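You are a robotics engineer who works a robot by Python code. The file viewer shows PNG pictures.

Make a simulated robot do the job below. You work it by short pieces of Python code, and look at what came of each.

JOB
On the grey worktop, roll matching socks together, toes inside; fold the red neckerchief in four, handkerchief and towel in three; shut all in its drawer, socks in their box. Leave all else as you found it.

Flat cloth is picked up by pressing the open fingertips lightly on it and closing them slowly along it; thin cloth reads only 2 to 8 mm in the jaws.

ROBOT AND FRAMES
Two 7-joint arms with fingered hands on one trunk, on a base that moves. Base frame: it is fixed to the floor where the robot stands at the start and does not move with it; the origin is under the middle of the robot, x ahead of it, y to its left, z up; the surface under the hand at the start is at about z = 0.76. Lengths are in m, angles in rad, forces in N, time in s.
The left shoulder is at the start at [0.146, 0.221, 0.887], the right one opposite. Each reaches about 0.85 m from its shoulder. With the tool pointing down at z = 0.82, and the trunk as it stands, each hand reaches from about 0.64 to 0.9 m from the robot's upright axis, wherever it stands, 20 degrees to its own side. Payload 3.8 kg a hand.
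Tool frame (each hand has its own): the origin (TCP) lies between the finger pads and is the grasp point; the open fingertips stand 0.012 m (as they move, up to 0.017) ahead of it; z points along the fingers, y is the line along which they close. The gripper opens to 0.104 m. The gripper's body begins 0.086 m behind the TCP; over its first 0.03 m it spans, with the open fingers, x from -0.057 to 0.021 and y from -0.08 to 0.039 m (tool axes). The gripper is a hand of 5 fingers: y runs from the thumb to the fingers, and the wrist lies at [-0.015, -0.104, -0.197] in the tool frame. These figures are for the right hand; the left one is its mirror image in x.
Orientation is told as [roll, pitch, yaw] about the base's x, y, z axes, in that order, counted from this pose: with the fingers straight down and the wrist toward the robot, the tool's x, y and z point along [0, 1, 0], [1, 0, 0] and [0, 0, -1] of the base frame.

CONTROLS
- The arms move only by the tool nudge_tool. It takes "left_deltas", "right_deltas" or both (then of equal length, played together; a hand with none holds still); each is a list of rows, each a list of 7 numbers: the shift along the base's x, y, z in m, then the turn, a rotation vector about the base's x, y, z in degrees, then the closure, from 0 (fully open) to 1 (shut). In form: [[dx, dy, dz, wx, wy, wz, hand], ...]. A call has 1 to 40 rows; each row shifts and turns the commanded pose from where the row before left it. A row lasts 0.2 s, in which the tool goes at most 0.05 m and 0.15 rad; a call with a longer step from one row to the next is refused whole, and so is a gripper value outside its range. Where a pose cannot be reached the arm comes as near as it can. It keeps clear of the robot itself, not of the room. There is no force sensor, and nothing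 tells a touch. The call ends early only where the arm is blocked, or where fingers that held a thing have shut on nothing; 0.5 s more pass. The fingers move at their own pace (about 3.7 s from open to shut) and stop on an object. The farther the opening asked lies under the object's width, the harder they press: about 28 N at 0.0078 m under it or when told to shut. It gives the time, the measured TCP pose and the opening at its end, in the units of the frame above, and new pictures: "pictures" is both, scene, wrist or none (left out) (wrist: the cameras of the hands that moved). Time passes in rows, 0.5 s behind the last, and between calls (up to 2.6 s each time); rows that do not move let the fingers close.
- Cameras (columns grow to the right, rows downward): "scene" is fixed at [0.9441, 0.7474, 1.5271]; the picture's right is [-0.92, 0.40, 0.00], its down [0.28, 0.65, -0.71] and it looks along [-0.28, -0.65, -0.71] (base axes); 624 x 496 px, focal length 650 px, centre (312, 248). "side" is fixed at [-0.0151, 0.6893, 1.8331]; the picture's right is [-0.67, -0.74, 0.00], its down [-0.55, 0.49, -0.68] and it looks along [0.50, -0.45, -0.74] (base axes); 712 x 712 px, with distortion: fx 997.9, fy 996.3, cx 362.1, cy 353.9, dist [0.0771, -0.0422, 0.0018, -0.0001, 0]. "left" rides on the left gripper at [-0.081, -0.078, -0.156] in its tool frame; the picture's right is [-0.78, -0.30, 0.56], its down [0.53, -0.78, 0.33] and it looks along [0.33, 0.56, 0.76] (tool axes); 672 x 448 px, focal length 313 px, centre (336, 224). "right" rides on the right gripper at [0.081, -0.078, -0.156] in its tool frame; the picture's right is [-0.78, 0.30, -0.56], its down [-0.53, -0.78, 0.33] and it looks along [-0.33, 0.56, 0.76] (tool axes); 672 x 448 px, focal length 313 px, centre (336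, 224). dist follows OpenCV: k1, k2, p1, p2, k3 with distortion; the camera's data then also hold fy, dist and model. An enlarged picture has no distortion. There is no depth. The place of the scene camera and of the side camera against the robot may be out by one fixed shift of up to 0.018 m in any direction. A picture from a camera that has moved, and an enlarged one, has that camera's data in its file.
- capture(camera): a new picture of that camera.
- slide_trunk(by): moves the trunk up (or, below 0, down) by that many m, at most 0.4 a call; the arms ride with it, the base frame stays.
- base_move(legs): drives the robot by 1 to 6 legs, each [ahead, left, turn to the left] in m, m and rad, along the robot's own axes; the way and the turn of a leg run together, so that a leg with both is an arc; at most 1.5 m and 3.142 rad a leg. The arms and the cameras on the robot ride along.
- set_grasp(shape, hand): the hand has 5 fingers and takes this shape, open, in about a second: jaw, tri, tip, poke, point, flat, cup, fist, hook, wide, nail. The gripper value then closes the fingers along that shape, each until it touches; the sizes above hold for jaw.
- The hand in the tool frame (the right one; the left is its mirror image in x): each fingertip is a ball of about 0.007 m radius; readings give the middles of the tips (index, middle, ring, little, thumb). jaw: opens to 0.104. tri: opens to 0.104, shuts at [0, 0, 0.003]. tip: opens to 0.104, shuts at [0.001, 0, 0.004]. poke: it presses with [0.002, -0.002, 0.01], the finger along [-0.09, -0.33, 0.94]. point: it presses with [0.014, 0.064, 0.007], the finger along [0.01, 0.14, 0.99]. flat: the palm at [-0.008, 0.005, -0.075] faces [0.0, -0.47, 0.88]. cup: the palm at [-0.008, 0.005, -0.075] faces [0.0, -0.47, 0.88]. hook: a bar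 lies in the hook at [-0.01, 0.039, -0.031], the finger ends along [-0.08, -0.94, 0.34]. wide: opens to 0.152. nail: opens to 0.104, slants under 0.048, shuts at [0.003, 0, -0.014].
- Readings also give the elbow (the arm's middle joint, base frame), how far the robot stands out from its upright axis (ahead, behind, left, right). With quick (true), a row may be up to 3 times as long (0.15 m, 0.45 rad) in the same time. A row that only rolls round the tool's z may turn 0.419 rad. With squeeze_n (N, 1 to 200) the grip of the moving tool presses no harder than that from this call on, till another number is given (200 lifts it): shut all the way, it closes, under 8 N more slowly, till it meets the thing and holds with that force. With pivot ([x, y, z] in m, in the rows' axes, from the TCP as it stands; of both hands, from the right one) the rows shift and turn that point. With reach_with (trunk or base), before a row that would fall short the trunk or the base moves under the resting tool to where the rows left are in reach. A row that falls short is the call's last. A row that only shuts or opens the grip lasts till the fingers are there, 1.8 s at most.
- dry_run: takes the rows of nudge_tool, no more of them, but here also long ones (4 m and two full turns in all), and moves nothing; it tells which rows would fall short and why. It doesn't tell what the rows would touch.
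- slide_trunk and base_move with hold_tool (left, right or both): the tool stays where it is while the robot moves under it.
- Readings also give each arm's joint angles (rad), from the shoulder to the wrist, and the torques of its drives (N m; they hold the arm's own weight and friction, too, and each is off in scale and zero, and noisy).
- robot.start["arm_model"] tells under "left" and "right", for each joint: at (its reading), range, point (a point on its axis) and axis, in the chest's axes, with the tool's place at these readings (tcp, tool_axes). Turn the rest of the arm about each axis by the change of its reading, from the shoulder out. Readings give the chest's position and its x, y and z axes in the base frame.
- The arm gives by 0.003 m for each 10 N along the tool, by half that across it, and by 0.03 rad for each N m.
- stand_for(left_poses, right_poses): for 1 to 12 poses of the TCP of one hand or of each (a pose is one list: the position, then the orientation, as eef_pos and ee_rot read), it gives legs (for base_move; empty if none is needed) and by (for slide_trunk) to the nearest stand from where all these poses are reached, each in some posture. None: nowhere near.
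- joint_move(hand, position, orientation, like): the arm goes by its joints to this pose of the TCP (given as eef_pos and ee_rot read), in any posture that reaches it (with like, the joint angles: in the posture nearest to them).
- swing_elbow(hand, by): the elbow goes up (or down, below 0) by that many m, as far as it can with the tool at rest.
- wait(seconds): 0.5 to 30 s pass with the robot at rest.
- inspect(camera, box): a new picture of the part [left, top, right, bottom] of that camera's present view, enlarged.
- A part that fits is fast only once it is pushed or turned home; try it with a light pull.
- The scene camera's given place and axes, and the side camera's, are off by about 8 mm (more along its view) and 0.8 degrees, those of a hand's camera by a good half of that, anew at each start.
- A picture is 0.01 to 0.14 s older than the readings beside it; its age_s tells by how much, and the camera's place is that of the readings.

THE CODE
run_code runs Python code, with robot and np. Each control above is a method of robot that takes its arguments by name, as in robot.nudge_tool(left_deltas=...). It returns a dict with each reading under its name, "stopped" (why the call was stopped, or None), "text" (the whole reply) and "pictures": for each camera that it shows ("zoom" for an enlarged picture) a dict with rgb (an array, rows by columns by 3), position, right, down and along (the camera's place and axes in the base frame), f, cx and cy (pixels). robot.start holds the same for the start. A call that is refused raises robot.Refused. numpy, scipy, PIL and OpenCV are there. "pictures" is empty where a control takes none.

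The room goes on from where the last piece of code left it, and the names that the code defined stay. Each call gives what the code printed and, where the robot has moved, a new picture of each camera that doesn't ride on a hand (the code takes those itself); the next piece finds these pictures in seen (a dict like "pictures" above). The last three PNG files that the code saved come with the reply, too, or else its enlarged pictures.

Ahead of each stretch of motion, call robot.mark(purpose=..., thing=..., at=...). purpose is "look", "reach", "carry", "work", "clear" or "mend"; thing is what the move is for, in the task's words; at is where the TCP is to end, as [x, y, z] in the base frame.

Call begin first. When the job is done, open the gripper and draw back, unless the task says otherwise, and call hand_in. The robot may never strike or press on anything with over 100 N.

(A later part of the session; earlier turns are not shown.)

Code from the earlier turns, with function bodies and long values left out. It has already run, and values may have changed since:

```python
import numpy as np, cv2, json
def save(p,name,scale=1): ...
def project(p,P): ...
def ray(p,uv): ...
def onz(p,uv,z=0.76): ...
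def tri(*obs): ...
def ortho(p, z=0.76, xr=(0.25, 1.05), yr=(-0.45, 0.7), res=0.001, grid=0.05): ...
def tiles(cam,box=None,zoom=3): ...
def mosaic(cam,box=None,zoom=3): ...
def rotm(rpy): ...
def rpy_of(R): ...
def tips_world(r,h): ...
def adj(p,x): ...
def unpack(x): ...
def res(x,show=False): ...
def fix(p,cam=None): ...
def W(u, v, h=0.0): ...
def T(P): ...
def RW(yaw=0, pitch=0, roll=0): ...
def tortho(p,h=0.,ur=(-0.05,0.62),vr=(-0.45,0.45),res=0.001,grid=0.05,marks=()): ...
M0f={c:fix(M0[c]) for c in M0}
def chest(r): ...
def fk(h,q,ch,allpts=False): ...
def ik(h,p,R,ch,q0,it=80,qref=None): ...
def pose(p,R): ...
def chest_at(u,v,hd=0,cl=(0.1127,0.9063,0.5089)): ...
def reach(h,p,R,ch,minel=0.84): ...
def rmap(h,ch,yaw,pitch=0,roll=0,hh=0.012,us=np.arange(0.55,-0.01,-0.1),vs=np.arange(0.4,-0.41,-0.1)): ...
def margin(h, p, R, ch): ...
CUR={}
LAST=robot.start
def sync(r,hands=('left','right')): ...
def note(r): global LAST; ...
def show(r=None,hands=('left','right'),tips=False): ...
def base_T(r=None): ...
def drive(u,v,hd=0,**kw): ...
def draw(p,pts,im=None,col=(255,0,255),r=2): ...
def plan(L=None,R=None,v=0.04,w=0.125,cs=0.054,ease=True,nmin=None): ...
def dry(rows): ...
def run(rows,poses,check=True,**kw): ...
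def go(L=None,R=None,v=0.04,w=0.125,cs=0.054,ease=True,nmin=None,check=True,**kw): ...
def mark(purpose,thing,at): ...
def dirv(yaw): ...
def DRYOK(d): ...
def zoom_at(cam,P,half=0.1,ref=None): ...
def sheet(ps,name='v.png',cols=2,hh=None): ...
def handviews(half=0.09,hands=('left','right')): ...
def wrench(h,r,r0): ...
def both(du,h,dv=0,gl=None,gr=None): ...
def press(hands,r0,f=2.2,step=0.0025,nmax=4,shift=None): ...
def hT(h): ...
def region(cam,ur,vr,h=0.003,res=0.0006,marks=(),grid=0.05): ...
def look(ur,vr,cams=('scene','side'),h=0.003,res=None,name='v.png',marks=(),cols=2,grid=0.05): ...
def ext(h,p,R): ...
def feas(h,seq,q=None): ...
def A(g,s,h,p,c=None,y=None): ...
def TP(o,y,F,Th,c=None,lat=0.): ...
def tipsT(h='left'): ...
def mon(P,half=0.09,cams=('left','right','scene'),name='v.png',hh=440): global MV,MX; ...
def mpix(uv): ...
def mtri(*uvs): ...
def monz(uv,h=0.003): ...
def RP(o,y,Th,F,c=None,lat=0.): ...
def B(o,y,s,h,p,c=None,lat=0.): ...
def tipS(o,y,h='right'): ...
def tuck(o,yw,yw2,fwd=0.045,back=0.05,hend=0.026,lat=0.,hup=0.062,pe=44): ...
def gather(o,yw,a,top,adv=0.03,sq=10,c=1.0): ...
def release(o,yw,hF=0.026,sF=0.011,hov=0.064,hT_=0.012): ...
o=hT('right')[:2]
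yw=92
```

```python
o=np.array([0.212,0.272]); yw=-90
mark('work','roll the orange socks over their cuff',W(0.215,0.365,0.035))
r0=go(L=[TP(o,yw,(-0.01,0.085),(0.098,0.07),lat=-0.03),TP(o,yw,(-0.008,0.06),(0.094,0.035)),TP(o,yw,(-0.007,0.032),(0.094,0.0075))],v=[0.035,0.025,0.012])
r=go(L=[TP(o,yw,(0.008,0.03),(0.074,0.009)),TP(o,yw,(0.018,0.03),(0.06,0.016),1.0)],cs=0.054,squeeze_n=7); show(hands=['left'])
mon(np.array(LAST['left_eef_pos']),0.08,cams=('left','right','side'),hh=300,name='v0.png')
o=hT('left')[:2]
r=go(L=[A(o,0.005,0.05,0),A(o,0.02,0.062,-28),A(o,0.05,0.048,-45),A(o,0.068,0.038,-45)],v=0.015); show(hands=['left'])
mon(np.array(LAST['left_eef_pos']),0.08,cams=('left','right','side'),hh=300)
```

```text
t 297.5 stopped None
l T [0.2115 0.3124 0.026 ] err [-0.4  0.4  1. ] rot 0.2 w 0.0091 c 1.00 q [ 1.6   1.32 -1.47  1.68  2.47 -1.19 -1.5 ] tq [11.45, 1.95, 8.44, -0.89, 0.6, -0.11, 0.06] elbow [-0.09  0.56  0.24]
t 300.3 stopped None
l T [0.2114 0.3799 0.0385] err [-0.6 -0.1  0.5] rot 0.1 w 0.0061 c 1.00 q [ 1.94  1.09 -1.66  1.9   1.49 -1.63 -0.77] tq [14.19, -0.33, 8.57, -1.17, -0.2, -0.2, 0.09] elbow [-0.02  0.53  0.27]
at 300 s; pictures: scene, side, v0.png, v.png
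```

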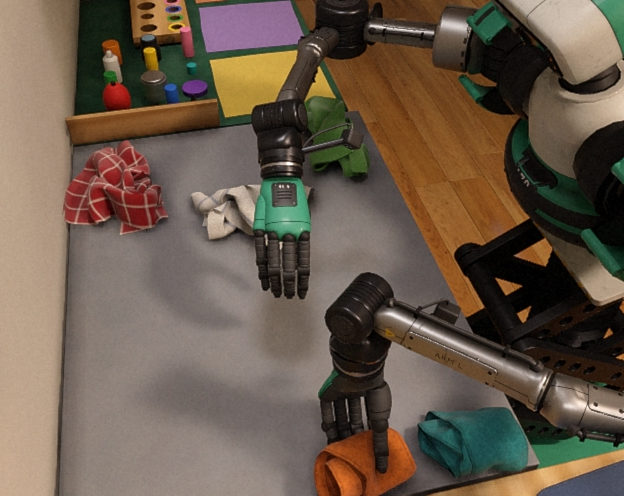

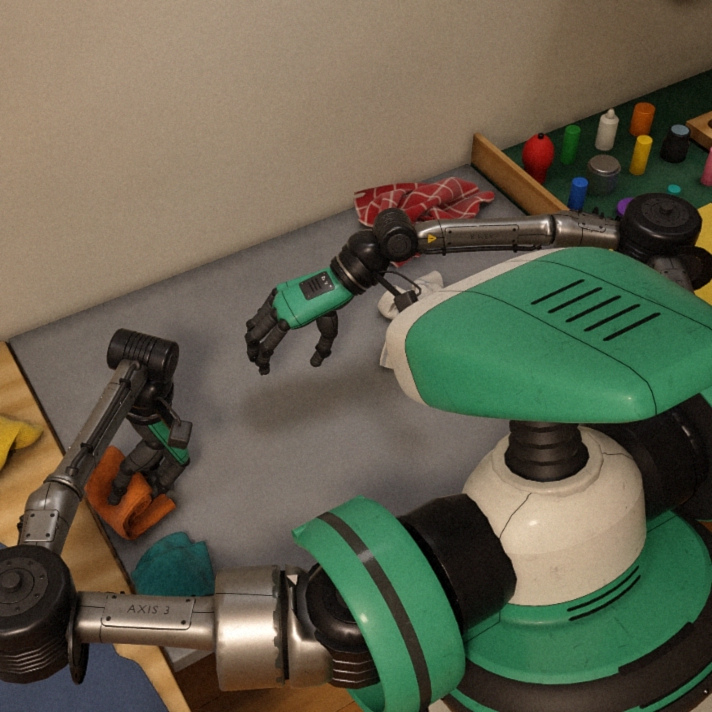

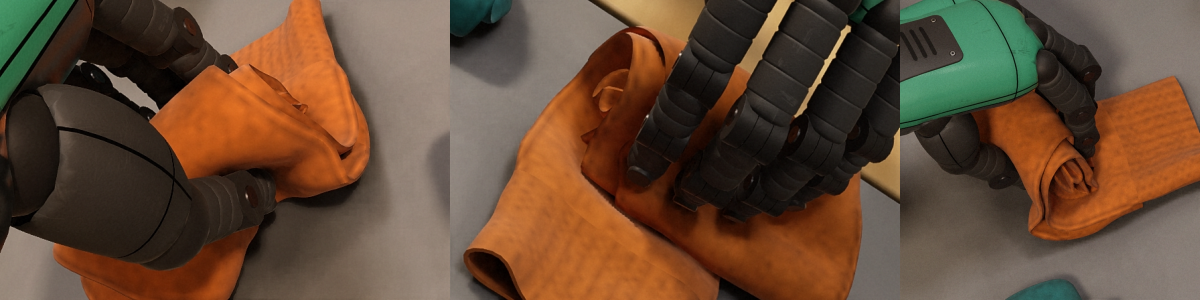

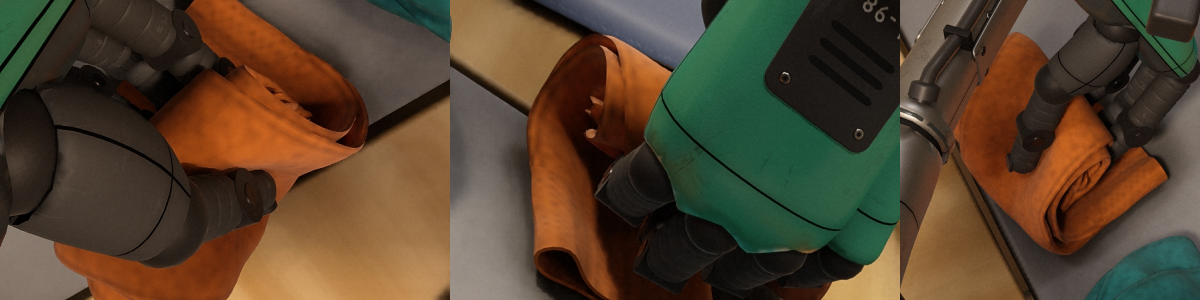

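```python
o=hT('left')[:2]
mark('clear','orange sock roll',W(0.25,0.3,0.12))
r=go(L=[TP(o,yw,(-0.04,0.021),(-0.003,0.045)),TP(o,yw,(-0.072,0.022),(-0.018,0.041)),TP(o,yw,(-0.078,0.065),(-0.01,0.08)),(W(0.27,0.24,0.13),RW(-60,5),0.42)],v=[0.012,0.012,0.02,0.04]); show(hands=['left'])
mon(W(0.15,0.36,0.02),0.14,cams=('right','scene','side'),hh=380)
```

```text
t 304.1 stopped None
l T [0.27   0.239  0.1313] err [-0.2 -0.9  1.3] rot 0.2 w 0.0585 c 0.42 q [ 1.9   1.17 -1.43  1.88  1.89 -1.03 -0.39] tq [14.32, -0.01, 9.08, -1.42, 0.05, 0.7, 0.15] elbow [-0.04  0.54  0.27]
at 304 s; pictures: scene, side, v.png
```

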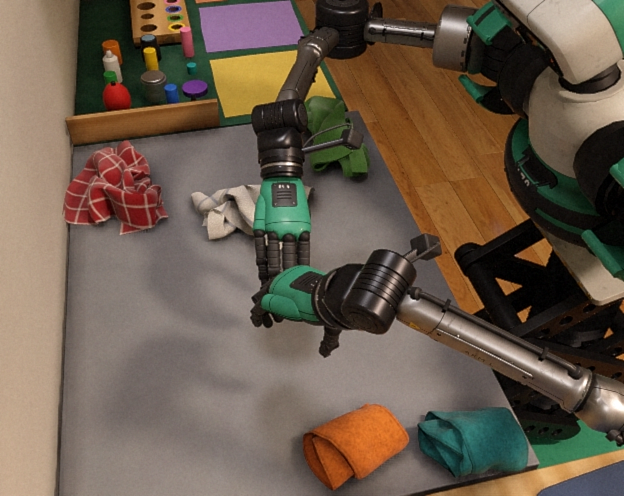

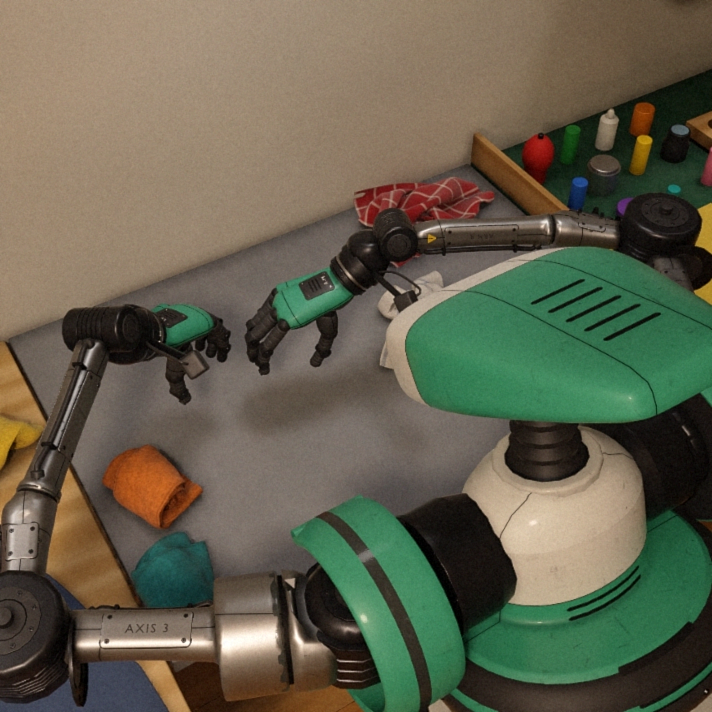

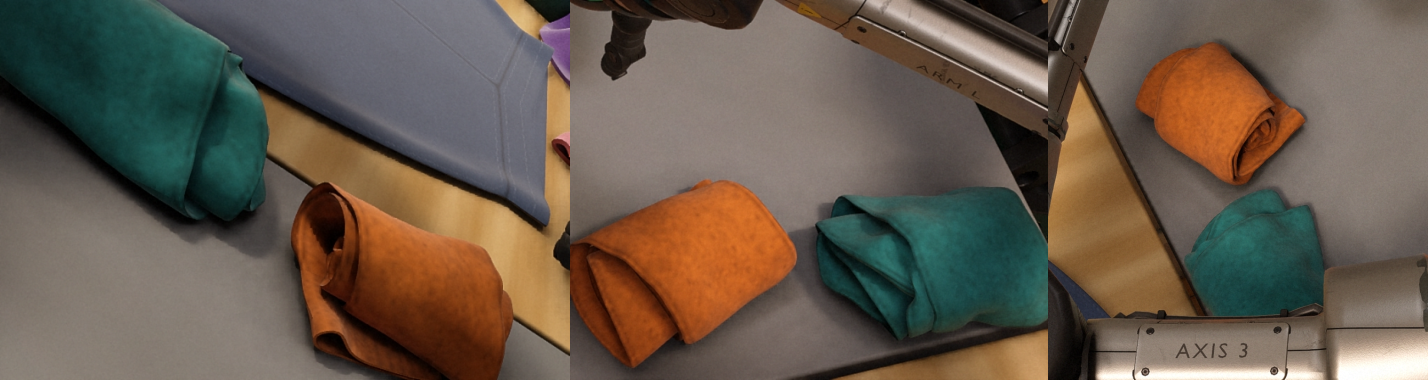

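```python
def crop(p,P,half,size=760):
    uv=project(p,P); d=(P-p['position'])@p['along']; s=half/d*p['f']; k=size/(2*s)
    M=np.array([[k,0,size/2-k*uv[0]],[0,k,size*0.4-k*uv[1]]])
    q=dict(p); q['rgb']=cv2.warpAffine(p['rgb'],M,(size,int(size*0.8)),flags=cv2.INTER_CUBIC); q['f']=p['f']*k; q['cx']=k*p['cx']+M[0,2]; q['cy']=k*p['cy']+M[1,2]
    return q
def monp(ps,name='v.png',hh=600):
    global MV,MX
    MV=ps; sheet(MV,name,cols=len(ps),hh=hh); x=0;MX=[]
    for p in MV:
        s=hh/p['rgb'].shape[0]; w=int(p['rgb'].shape[1]*s); MX.append((x,x+w,s)); x+=w
Pr=W(0.51,-0.255,0.02)
sheet([crop(M0f['right'],Pr,0.17)],'v0.png')
monp([zoom_at('scene',Pr,0.14),crop(M0f['side'],Pr,0.165)],hh=700)
```

```text
at 304 s; pictures: v0.png, v.png
```

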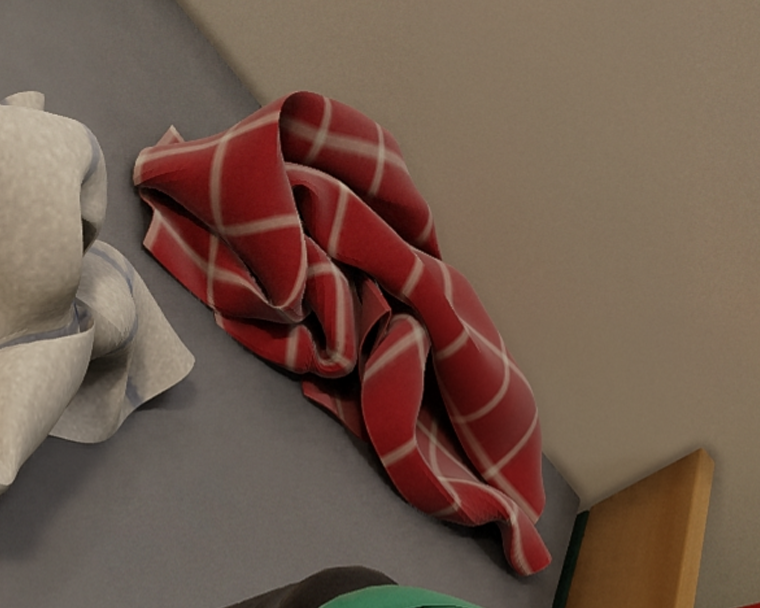

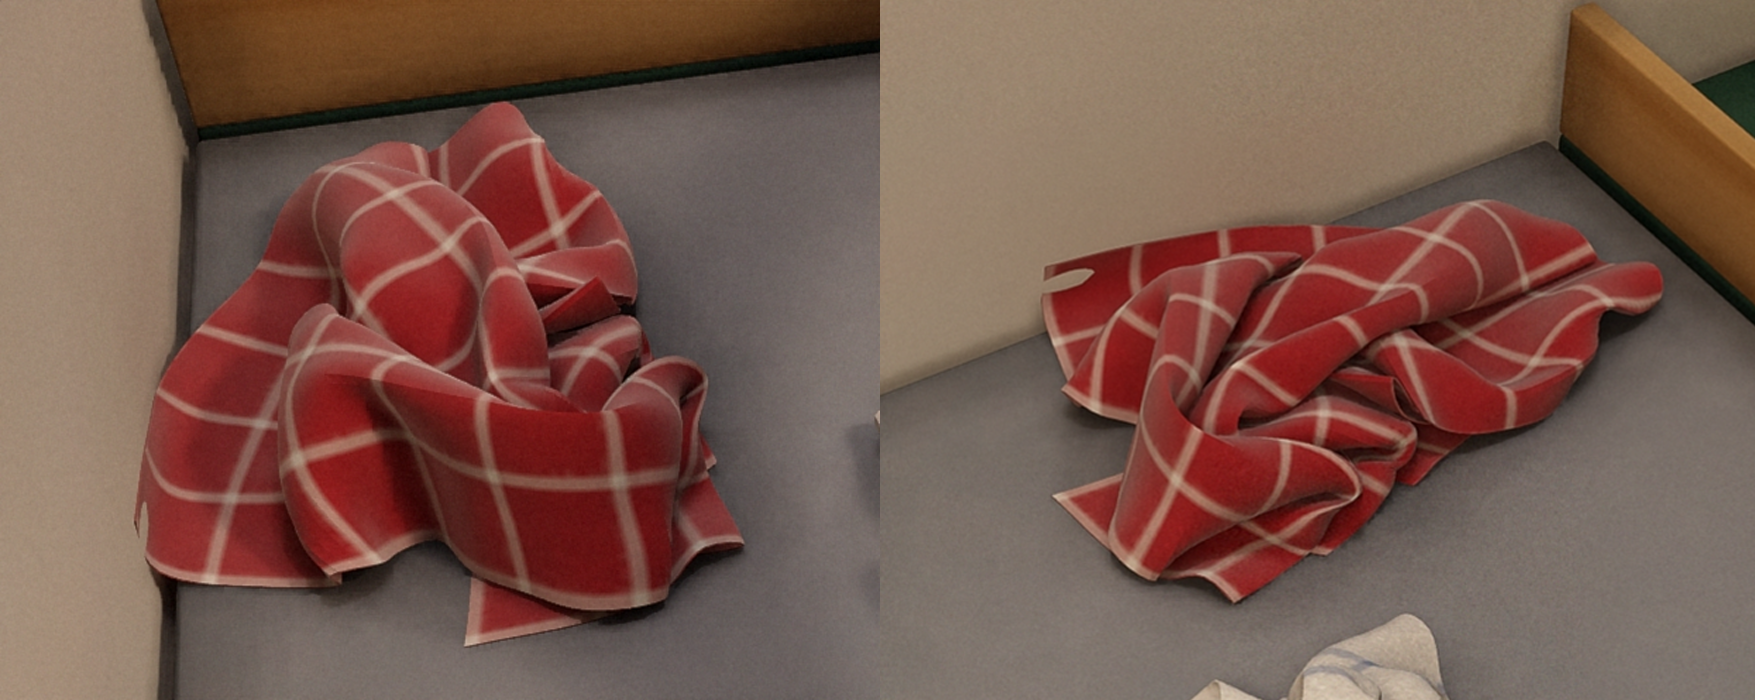

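```python
for n,a,b in(('B',(743,545),(1237,602)),('B arch',(690,552),(1200,578)),('hem fold',(668,598),(1158,581)),('hem6',(640,606),(1145,578)),('hem5',(520,595),(1113,547)),('near edge',(714,466),(1325,553)),('loop top',(695,372),(1360,492)),('A',(135,520),(1045,268)),('A fold',(147,560),(1043,296)),('hem2',(338,582),(1063,392)),('C',(466,645),(1052,496)),('right tip',(500,103),(1660,285))):
    print(n,mtri(a,b))
print(base_T(), T(np.array(LAST['chest position'])))
```

```text
B (array([ 0.4253, -0.1644,  0.0002]), [0.0003, 0.0003])
B arch (array([ 0.4407, -0.1587,  0.0042]), [0.0009, 0.0009])
hem fold (array([ 0.4497, -0.1459,  0.0001]), [0.0006, 0.0006])
hem6 (array([ 0.458 , -0.146 , -0.0032]), [0.0008, 0.0008])
hem5 (array([ 0.4907, -0.1551, -0.008 ]), [0.0079, 0.0079])
near edge (array([ 0.4317, -0.2068, -0.0013]), [0.0008, 0.0008])
loop top (array([ 0.4317, -0.2214,  0.0237]), [0.0009, 0.0009])
A (array([ 0.602 , -0.1906,  0.0238]), [0.0001, 0.0001])
A fold (array([ 0.6026, -0.1898,  0.0092]), [0.0007, 0.0007])
hem2 (array([ 0.5456, -0.1638,  0.0121]), [0.0014, 0.0014])
C (array([ 0.51  , -0.1377,  0.0005]), [0.0001, 0.0001])
right tip (array([ 0.4878, -0.4011,  0.0095]), [0.0028, 0.0028])
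(array([-0.2797,  0.06  ]), np.float64(0.3951259237498414)) [-0.2194  0.0614  0.271 ]
at 304 s; pictures: none, as the robot has not moved
```

```python
def jmove(h,p,R,like):
    r=robot.joint_move(hand=h,position=[float(x) for x in p],orientation=[float(x) for x in rpy_of(R)],like=[float(x) for x in like]); note(r); CUR[h][0]=np.array(p);CUR[h][1]=R; return r
knee_views=[(fix(seen['scene'],'scene'),list(LAST['robot x, y, heading']))]
mark('reach','corner of the red neckerchief',W(0.435,-0.186,0.012))
p=W(0.17,-0.12,0.19);R=RW(30,5)
q,e=ik('right',p,R,chest(LAST),[1.9,1.0,-1.3,2.1,1.4,-1.1,0.7]); print(q,e)
jmove('right',p,R,q); show(hands=['right'])
r=drive(-0.28,-0.08,-15)
r=robot.set_grasp(shape='tip',hand='left'); note(r); CUR['left'][2]=0.; show(tips=True)
```

```text
[ 1.9642  1.4399 -1.212   2.4024  1.569  -1.2084  0.512 ] 5.3710032829396054e-05
t 308.0 stopped None
r T [ 0.17   -0.1207  0.1897] err [-0.1 -0.7 -0.3] rot 0.3 w 0.0604 c 0.42 q [ 1.92  1.44 -1.17  2.4   1.56 -1.22  0.52] tq [8.74, -0.39, 5.85, -2.44, -0.5, 0.6, -0.06] elbow [-0.11 -0.44  0.27]
leg [ 0.018 -0.139 -0.269] base (array([-0.2744, -0.0803]), np.float64(-15.18932610380855)) None
t 310.9 stopped None
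l T [ 0.2967 -0.0528  0.1306] err [-0.1 -0.4  0.1] rot 0.0 w 0.0996 c 0.00 q [ 1.9   1.17 -1.43  1.88  1.89 -1.03 -0.39] tq [14.12, -0.05, 8.87, -1.12, 0.09, 0.58, 0.1] elbow [0.07 0.32 0.27]
   tips [[-0.0012, 0.0582, 0.0014], [0.0093, -0.0041, -0.0458], [0.0264, -0.008, -0.0522], [0.0367, -0.009, -0.0579], [-0.0002, -0.0587, 0.0023]] low [0.1274 0.1689 0.1749 0.1805 0.1161]
r T [ 0.1056 -0.3732  0.1893] err [-0.2 -0.4 -0.2] rot 0.0 w 0.0604 c 0.42 q [ 1.92  1.44 -1.18  2.4   1.56 -1.21  0.52] tq [8.19, -0.08, 5.89, -2.23, -0.48, 0.68, -0.09] elbow [-0.25 -0.61  0.27]
   tips [[0.0062, 0.0371, 0.0035], [-0.011, 0.037, 0.0043], [-0.0278, 0.0376, -0.0002], [-0.0425, 0.0387, -0.0117], [0.0001, -0.0383, 0.0035]] low [0.182  0.1813 0.1858 0.1974 0.1755]
at 311 s; pictures: scene, side
```

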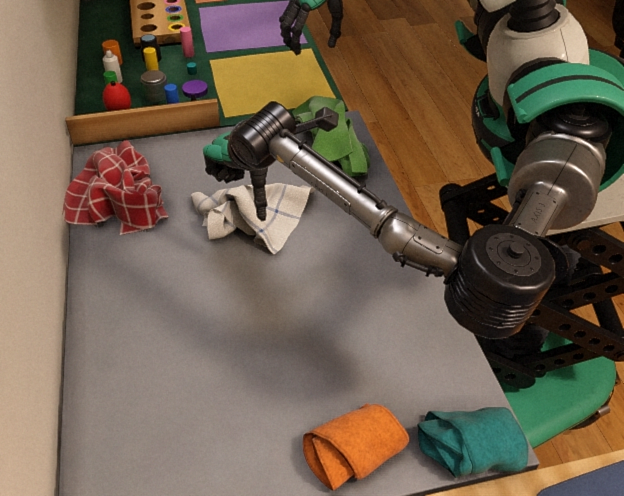

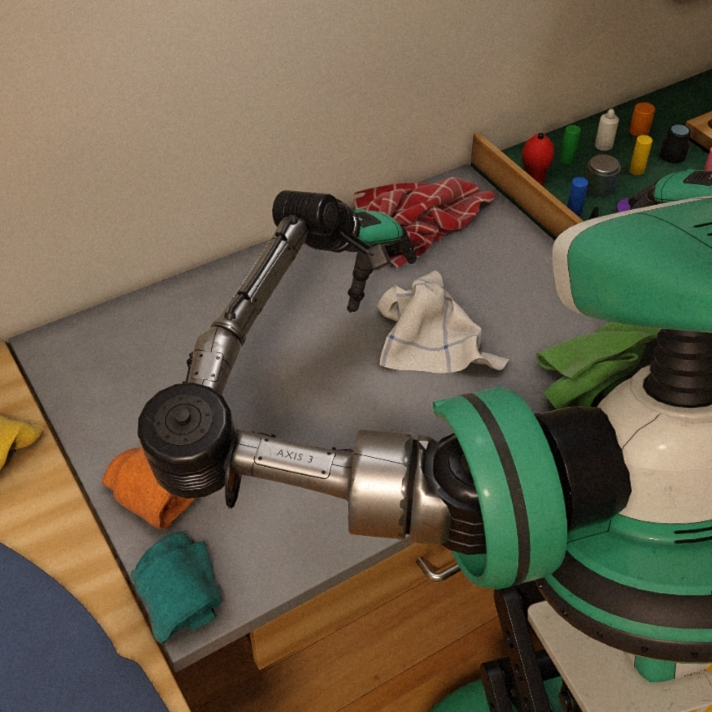

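```python
g=np.array([0.4365,-0.190]); yw=-80
r0=go(L=[(W(g[0]-0.02,g[1]+0.02,0.085),RW(yw,1),0.6),(W(*g,0.045),None,0.73)],v=[0.04,0.02]); show(hands=['left'],tips=True)
mon(W(*g,0.01),0.06,cams=('left','scene'),hh=440)
sheet([region('left',(0.39,0.49),(-0.24,-0.13),0.001,0.00025,marks=[t[:2] for t in tipsT('left')[[0,4]]],grid=0.02)],'v2.png')
```

```text
t 315.0 stopped None
l T [ 0.4368 -0.1897  0.0453] err [0.3 0.2 0.3] rot 0.2 w 0.0251 c 0.73 q [ 1.78  0.36 -1.43  0.82  1.89 -1.1  -0.8 ] tq [22.33, -0.27, 6.91, -0.47, 0.31, 0.31, 0.03] elbow [0.16 0.11 0.24]
   tips [[-0.0004, 0.0204, 0.005], [0.0091, -0.004, -0.0475], [0.0251, -0.0065, -0.0549], [0.038, -0.0086, -0.0621], [-0.0011, -0.022, 0.0029]] low [0.0336 0.0857 0.0931 0.1003 0.0351]
at 315 s; pictures: scene, side, v.png, v2.png
```

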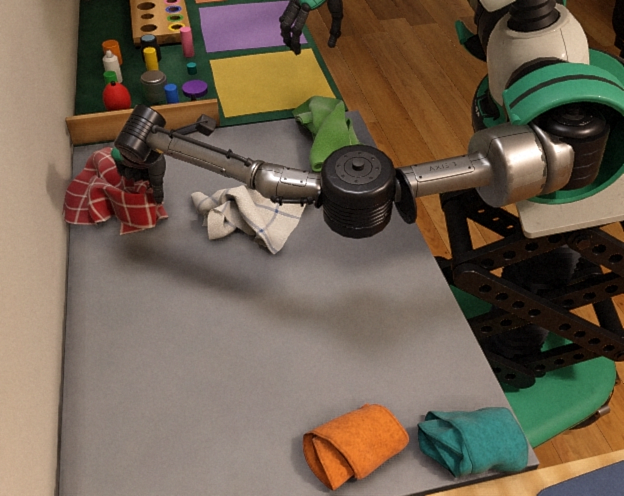

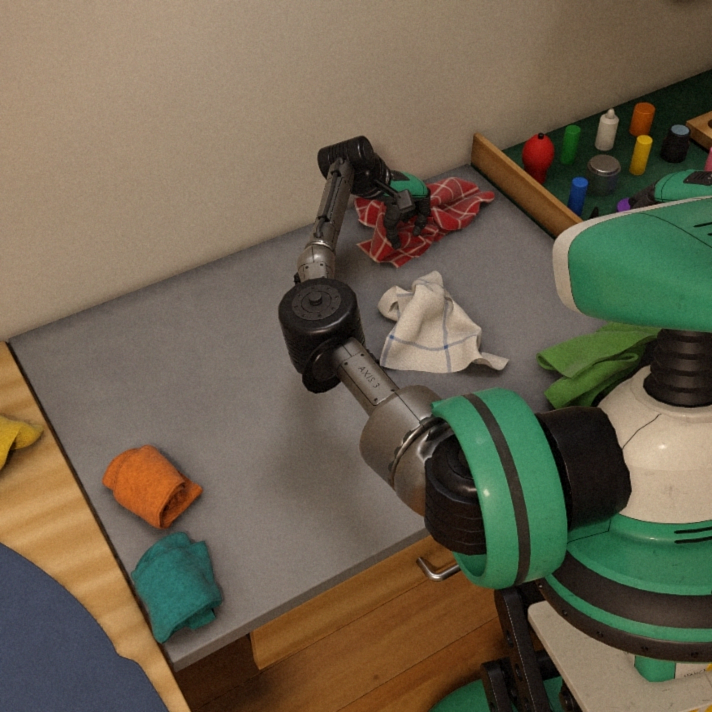

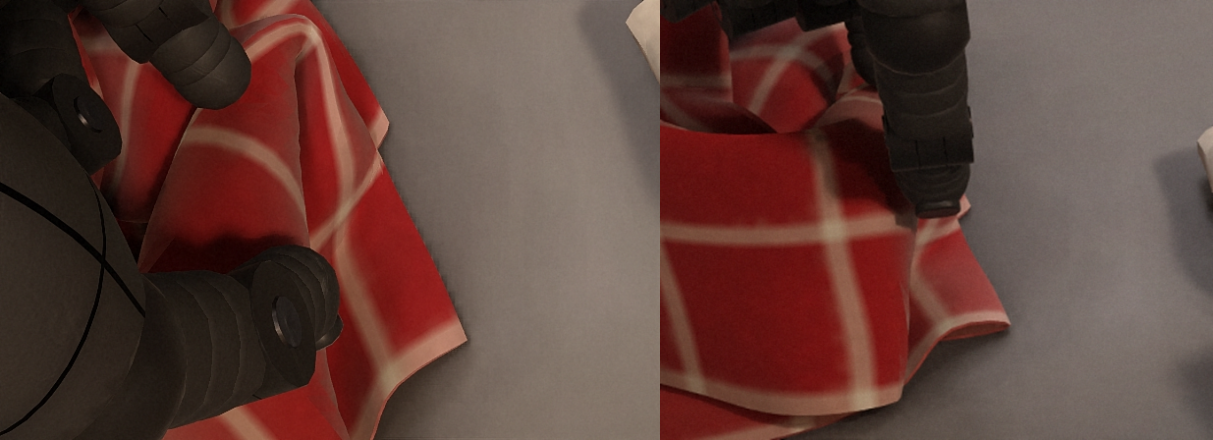

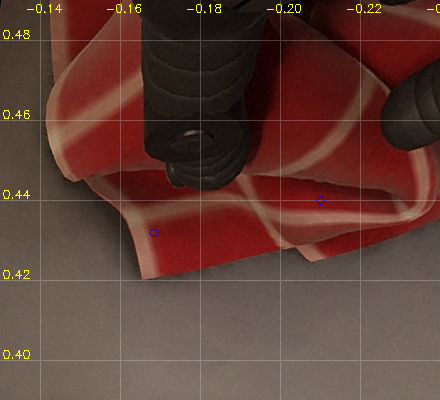

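```python
g=np.array([0.4315,-0.192]); yw=-83
r0=go(L=[(W(*g,0.024),RW(yw,2.0))],v=0.012)
r=go(L=[(W(*g,0.0085),)],v=0.008,check=False); F=wrench('left',r,r0); print(F); show(hands=['left'],tips=True)
if F[2]<2: press(['left'],r0,f=2,step=0.002,nmax=2)
r=go(L=[(None,None,0.95),(None,None,1.0)],cs=0.035,check=False,squeeze_n=20); show(hands=['left'],tips=True)
mon(W(*g,0.01),0.05,cams=('left','scene'),hh=400)
```

```text
[ 0.0247 -0.1765  3.0337]
t 316.7 stopped None
l T [ 0.4317 -0.1924  0.0118] err [ 0.1 -0.4  3.3] rot 0.2 w 0.0251 c 0.73 q [ 1.73  0.35 -1.44  0.79  1.94 -1.06 -0.9 ] tq [19.61, -0.74, 5.13, -0.44, 0.06, 0.23, 0.14] elbow [0.16 0.11 0.22]
   tips [[0.0, 0.0209, 0.0035], [0.0091, -0.004, -0.0475], [0.0251, -0.0065, -0.0549], [0.038, -0.0086, -0.0621], [-0.0005, -0.0213, 0.0029]] low [0.002  0.0522 0.0595 0.0667 0.0012]
t 319.0 stopped None
l T [ 0.4322 -0.1923  0.0091] err [ 0.7 -0.4  0.6] rot 0.2 w 0.0072 c 1.00 q [ 1.73  0.35 -1.44  0.79  1.94 -1.06 -0.91] tq [21.4, -0.48, 6.36, -0.39, 0.3, 0.38, 0.11] elbow [0.16 0.11 0.22]
   tips [[-0.0019, 0.0061, 0.0023], [0.0077, -0.0021, -0.0586], [0.0246, -0.0047, -0.0655], [0.0371, -0.0055, -0.0717], [-0.0004, -0.0023, 0.0004]] low [0.     0.0606 0.0674 0.0736 0.0016]
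at 319 s; pictures: scene, side, v.png
```

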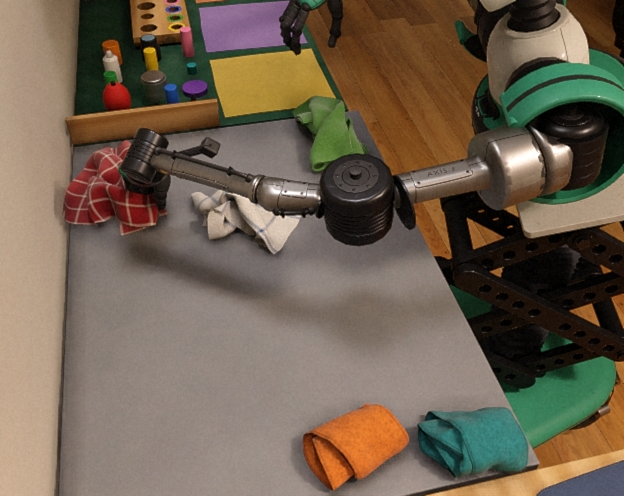

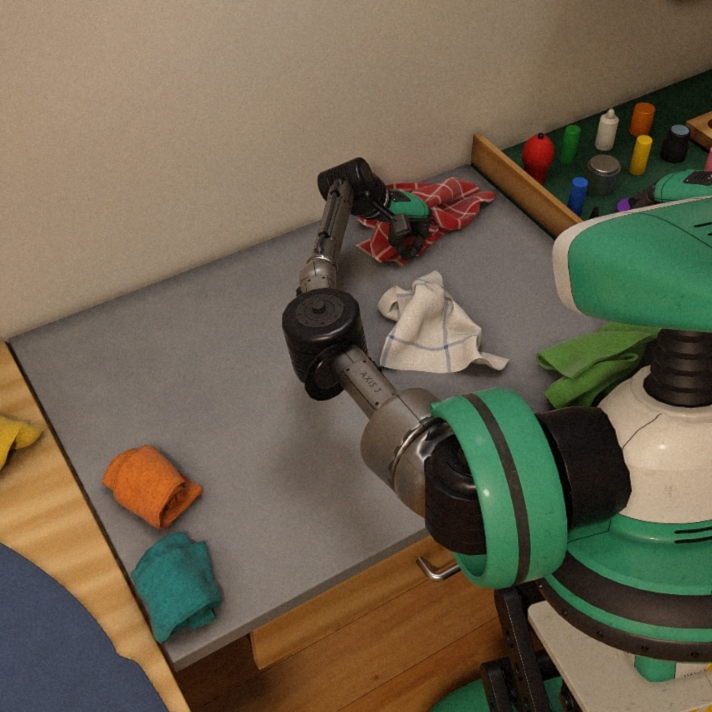

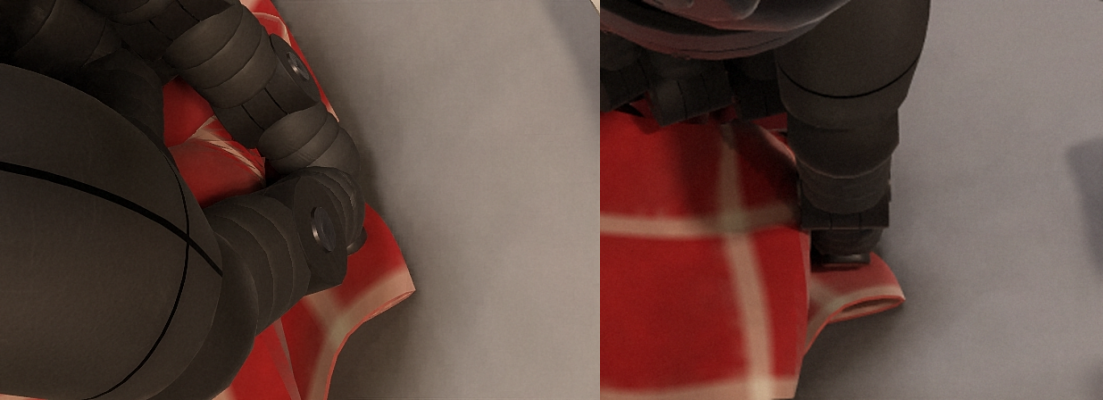

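```python
mark('carry','red neckerchief to the free part of the worktop',W(0.35,0.1,0.25))
r=go(L=[(W(0.428,-0.185,0.035),),(W(0.42,-0.165,0.065),)],v=0.015); show(hands=['left'],tips=True)
mon(np.array(LAST['left_eef_pos'])-[0,0,0.02],0.08,cams=('left','scene','side'),hh=360)
```

```text
STOPPED stopped in row 6 (left hand): the held thing left the tool; the commanded pose is now the measured one
Traceback (most recent call last):
  File "code93", line 3, in <module>
    r=go(L=[(W(0.428,-0.185,0.035),),(W(0.42,-0.165,0.065),)],v=0.015); show(hands=['left'],tips=True)
  File "code13", line 48, in go
    return run(*plan(L,R,v,w,cs,ease,nmin),check=check,**kw)
  File "code13", line 45, in run
    print('STOPPED',r['stopped']); sync(r,list(rows)); raise RuntimeError('stopped')
                                                       ^^^^^^^^^^^^^^^^^^^^^^^^^^^^^
RuntimeError: stopped
at 321 s; pictures: scene, side
```

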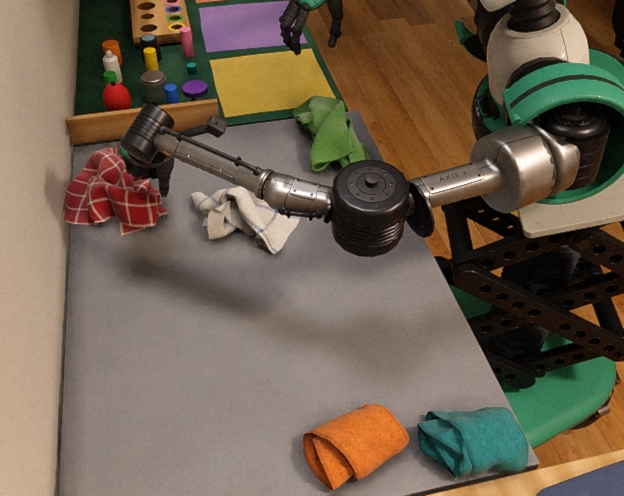

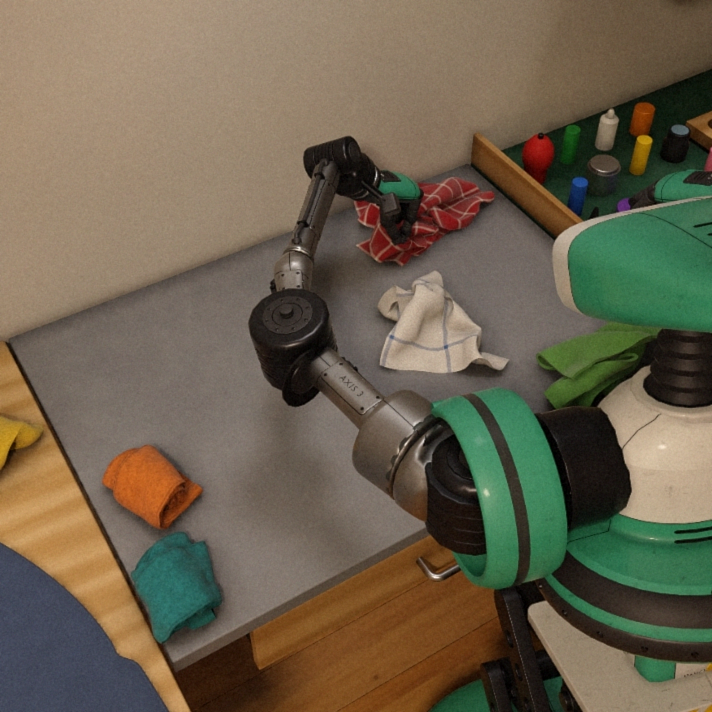

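```python
show(hands=['left'],tips=True)
mon(W(0.44,-0.195,0.01),0.07,cams=('left','scene'),hh=420)
sheet([region('left',(0.39,0.51),(-0.27,-0.13),0.001,0.0003,grid=0.02)],'v2.png')
```

```text
t 320.5 stopped stopped in row 6 (left hand): the held thing left the tool; the commanded pose is now the measured one
l T [ 0.4209 -0.1651  0.0652] err [0. 0. 0.] rot 0.0 w 0.0 c 1.00 q [ 1.79  0.5  -1.41  1.    1.91 -1.12 -0.79] tq [20.76, -0.89, 7.84, -0.85, 0.32, 0.34, 0.05] elbow [0.16 0.15 0.24]
   tips [[-0.0015, 0.0029, 0.0043], [0.0091, -0.0047, -0.0495], [0.0253, -0.0069, -0.0572], [0.0362, -0.008, -0.0625], [0.0005, -0.0056, 0.0029]] low [0.054  0.1075 0.1152 0.1205 0.0551]
at 321 s; pictures: v.png, v2.png
```

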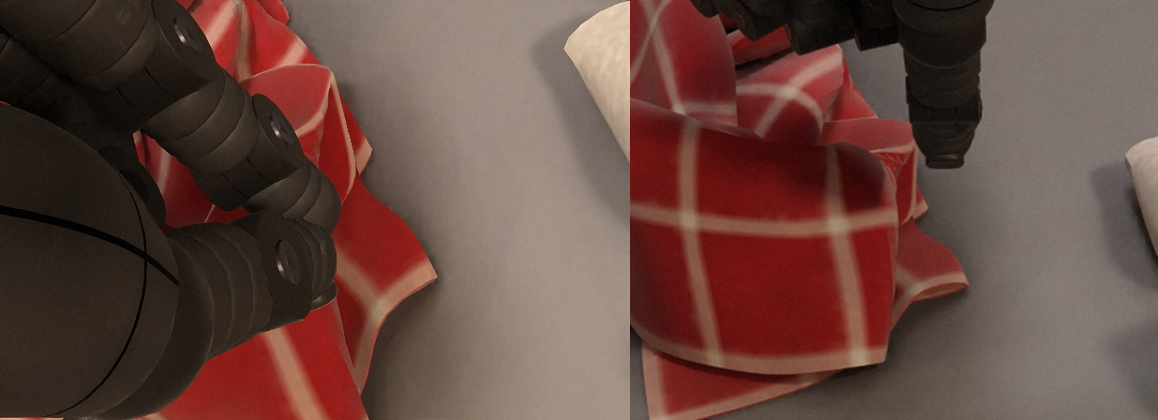

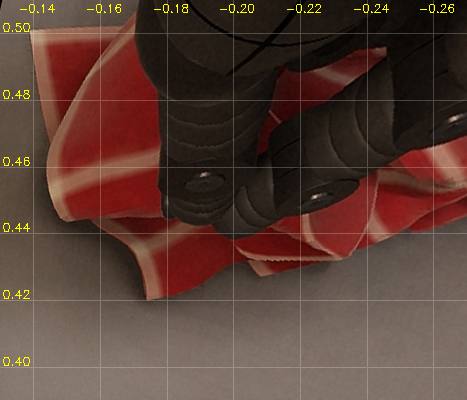

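```python
mark('mend','draw the neckerchief corner out from under the heap',W(0.45,0.02,0.009))
g=np.array([0.494,-0.147]); yw=-55
r0=go(L=[(W(0.47,-0.145,0.065),RW(yw,8),0.97),(W(*g,0.04),),(W(*g,0.022),)],v=[0.025,0.015,0.012]); show(hands=['left'])
r=go(L=[(W(*g,0.007),)],v=0.008,check=False); F=wrench('left',r,r0); print(F); show(hands=['left'],tips=True)
mon(W(*g,0.005),0.05,cams=('left','scene'),hh=330)
```

```text
t 323.0 stopped None
l T [ 0.4936 -0.1477  0.0218] err [-0.5 -0.7 -0.2] rot 0.3 w 0.0065 c 0.97 q [ 1.73  0.51 -1.48  0.94  1.73 -0.77 -0.4 ] tq [21.66, 0.55, 7.19, -0.27, 0.05, 0.74, 0.15] elbow [0.16 0.15 0.22]
[-0.389   1.5854  5.1573]
t 323.9 stopped None
l T [ 0.4939 -0.147   0.0104] err [-0.1  0.   3.4] rot 0.2 w 0.0053 c 0.97 q [ 1.71  0.5  -1.47  0.92  1.73 -0.76 -0.42] tq [18.5, -0.09, 5.29, 0.0, 0.0, 0.39, 0.11] elbow [0.16 0.15 0.22]
   tips [[-0.0008, 0.0089, 0.0035], [0.0093, -0.0038, -0.0467], [0.025, -0.0071, -0.0551], [0.037, -0.008, -0.0612], [-0.0002, -0.0076, 0.0021]] low [0.0012 0.0492 0.057  0.063  0.0003]
at 324 s; pictures: scene, side, v.png
```

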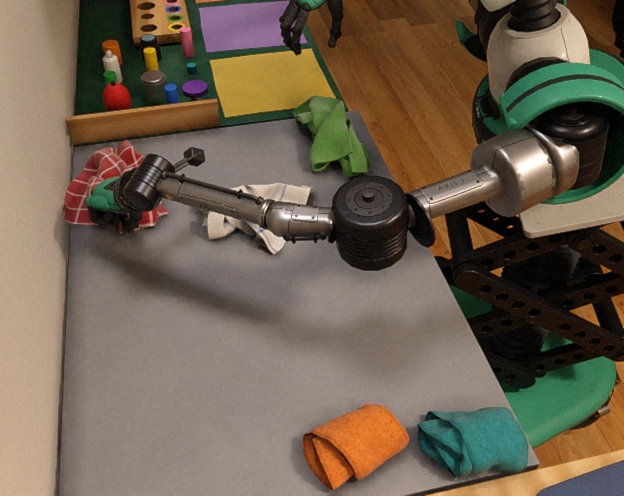

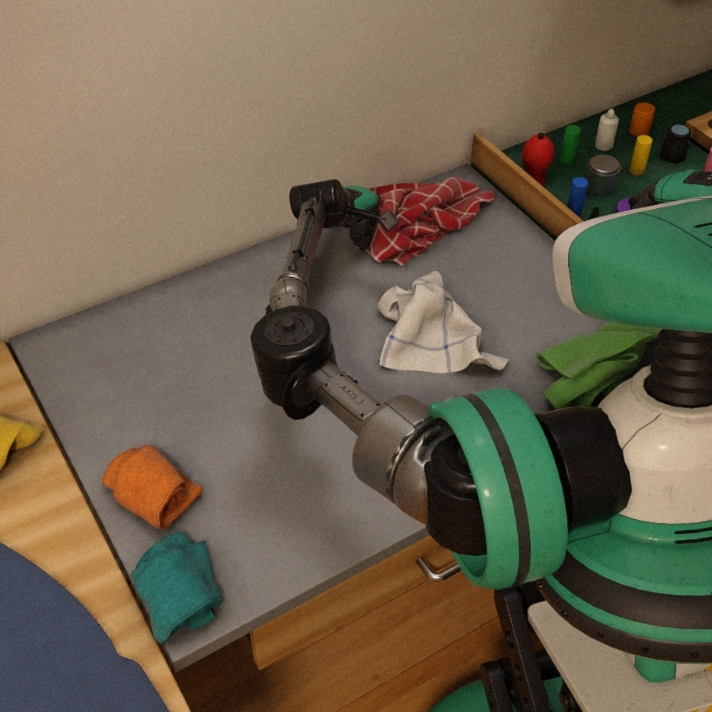

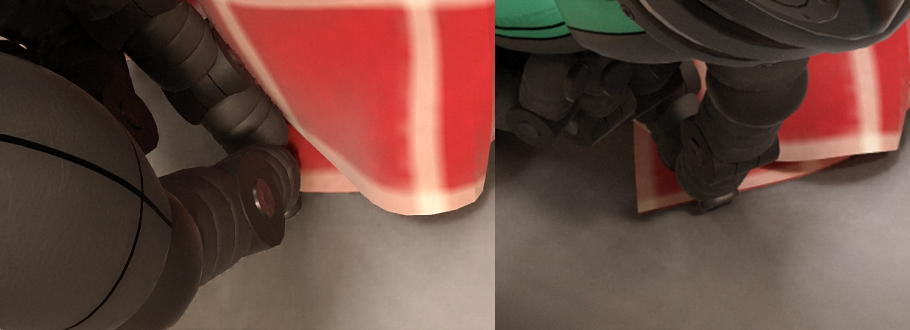

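```python
show()
look((0.0,0.6),(-0.43,0.43),cams=('scene',),h=0.0)
handviews()
```

```text
t 323.9 stopped None
l T [ 0.4939 -0.147   0.0104] err [-0.1  0.   3.4] rot 0.2 w 0.0053 c 0.97 q [ 1.71  0.5  -1.47  0.92  1.73 -0.76 -0.42] tq [18.5, -0.09, 5.29, 0.0, 0.0, 0.39, 0.11] elbow [0.16 0.15 0.22]
r T [ 0.1049 -0.373   0.1897] err [-0.9 -0.1  0.2] rot 0.0 w 0.0604 c 0.42 q [ 1.92  1.44 -1.18  2.4   1.56 -1.21  0.52] tq [7.78, 0.28, 5.74, -2.14, -0.53, 0.74, -0.1] elbow [-0.25 -0.61  0.28]
at 324 s; pictures: v.png
```

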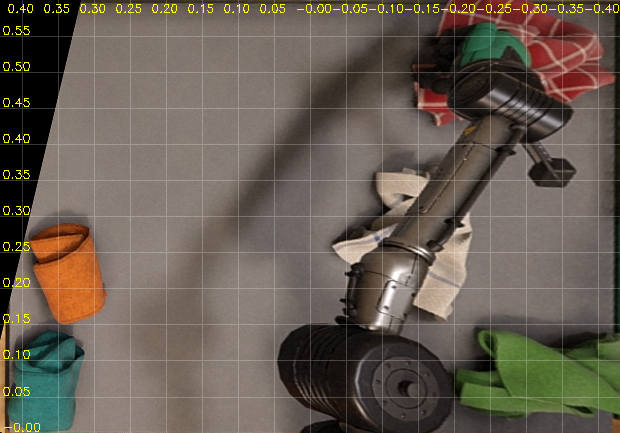

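```python
show()
mon(W(0.49,-0.15,0.005),half=0.11,cams=('left','scene','side'),name='v.png')
p=robot.capture(camera='scene')['pictures']['scene']; save(p['rgb'],'s.png')
p=robot.capture(camera='left')['pictures']['left']; save(p['rgb'],'l.png')
```

```text
t 323.9 stopped None
l T [ 0.4939 -0.147   0.0104] err [-0.1  0.   3.4] rot 0.2 w 0.0053 c 0.97 q [ 1.71  0.5  -1.47  0.92  1.73 -0.76 -0.42] tq [18.5, -0.09, 5.29, 0.0, 0.0, 0.39, 0.11] elbow [0.16 0.15 0.22]
r T [ 0.1049 -0.373   0.1897] err [-0.9 -0.1  0.2] rot 0.0 w 0.0604 c 0.42 q [ 1.92  1.44 -1.18  2.4   1.56 -1.21  0.52] tq [7.78, 0.28, 5.74, -2.14, -0.53, 0.74, -0.1] elbow [-0.25 -0.61  0.28]
at 324 s; pictures: v.png, s.png, l.png
```

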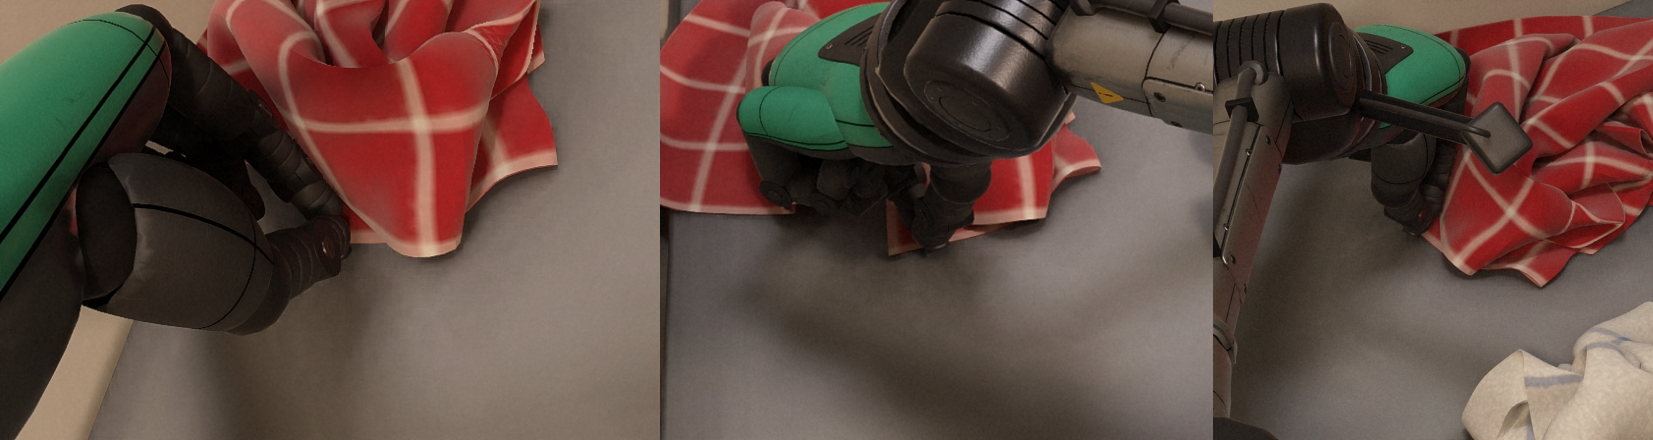

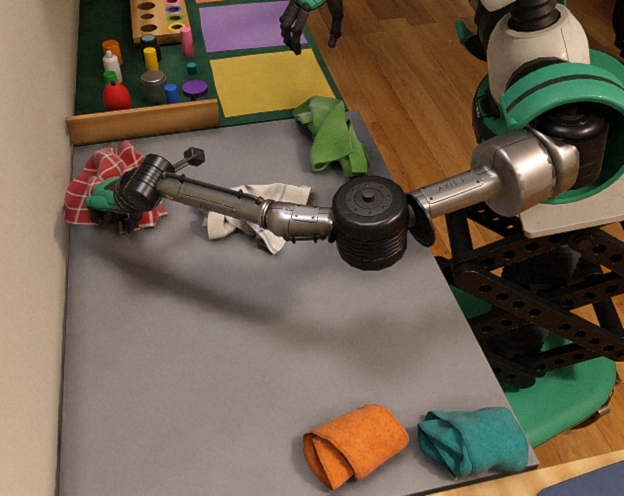

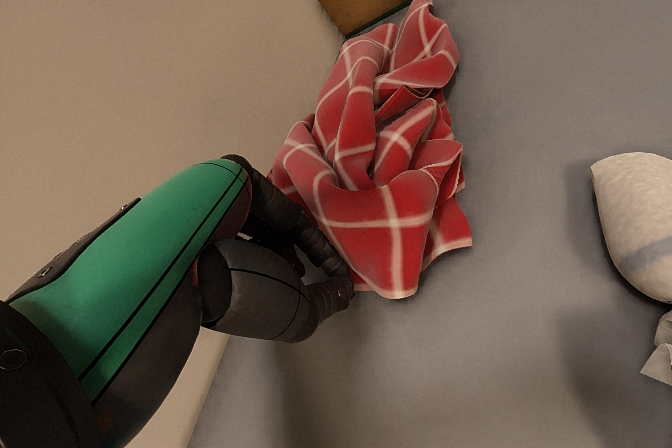

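```python
go(L=[(W(0.480,-0.10,0.007),RW(-55,2,0),None)],v=0.015,w=0.05)
show(('left',))
mon(W(0.49,-0.12,0.005),half=0.13,cams=('left','scene','side'),name='v.png')
```

```text
Traceback (most recent call last):
  File "code98", line 2, in <module>
    show(('left',))
    ~~~~^^^^^^^^^^^
  File "code11", line 15, in show
    print('t',r['time'],'stopped',r['stopped'])
              ~^^^^^^^^
TypeError: tuple indices must be integers or slices, not str
at 326 s; pictures: scene, side
```

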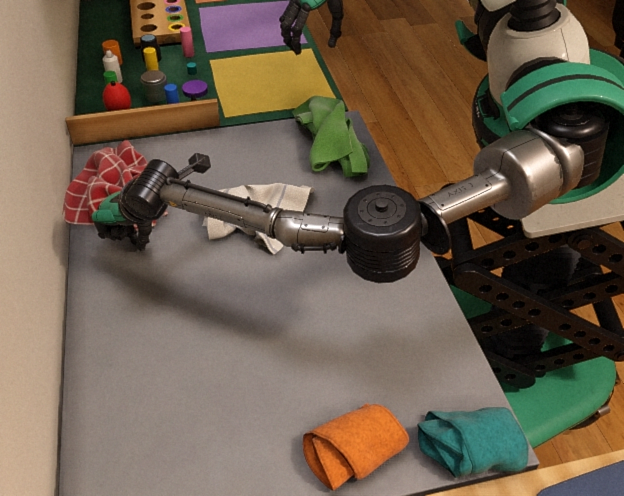

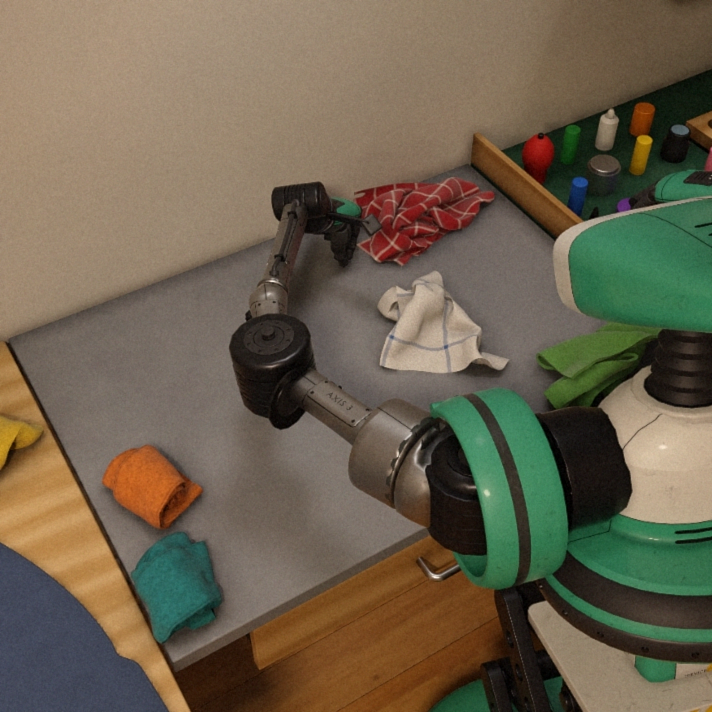

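```python
show()
mon(W(0.49,-0.17,0.005),half=0.13,cams=('left','scene','side'),name='v.png',hh=520)
look((0.36,0.62),(-0.44,-0.06),cams=('scene','side','left'),h=0.01,name='o.png',cols=2)
```

```text
t 325.6 stopped None
l T [ 0.4796 -0.1019  0.0101] err [-0.7 -1.8  3.1] rot 0.3 w 0.0034 c 0.97 q [ 1.73  0.61 -1.48  1.02  1.7  -0.86 -0.38] tq [16.49, 0.51, 5.51, -0.73, -0.12, -0.12, -0.01] elbow [0.15 0.18 0.23]
r T [ 0.1051 -0.3734  0.1895] err [-0.7 -0.5  0. ] rot 0.1 w 0.0604 c 0.42 q [ 1.92  1.44 -1.18  2.4   1.56 -1.21  0.52] tq [8.41, -0.31, 5.93, -2.14, -0.46, 0.66, -0.07] elbow [-0.25 -0.61  0.28]
at 326 s; pictures: v.png, o.png
```

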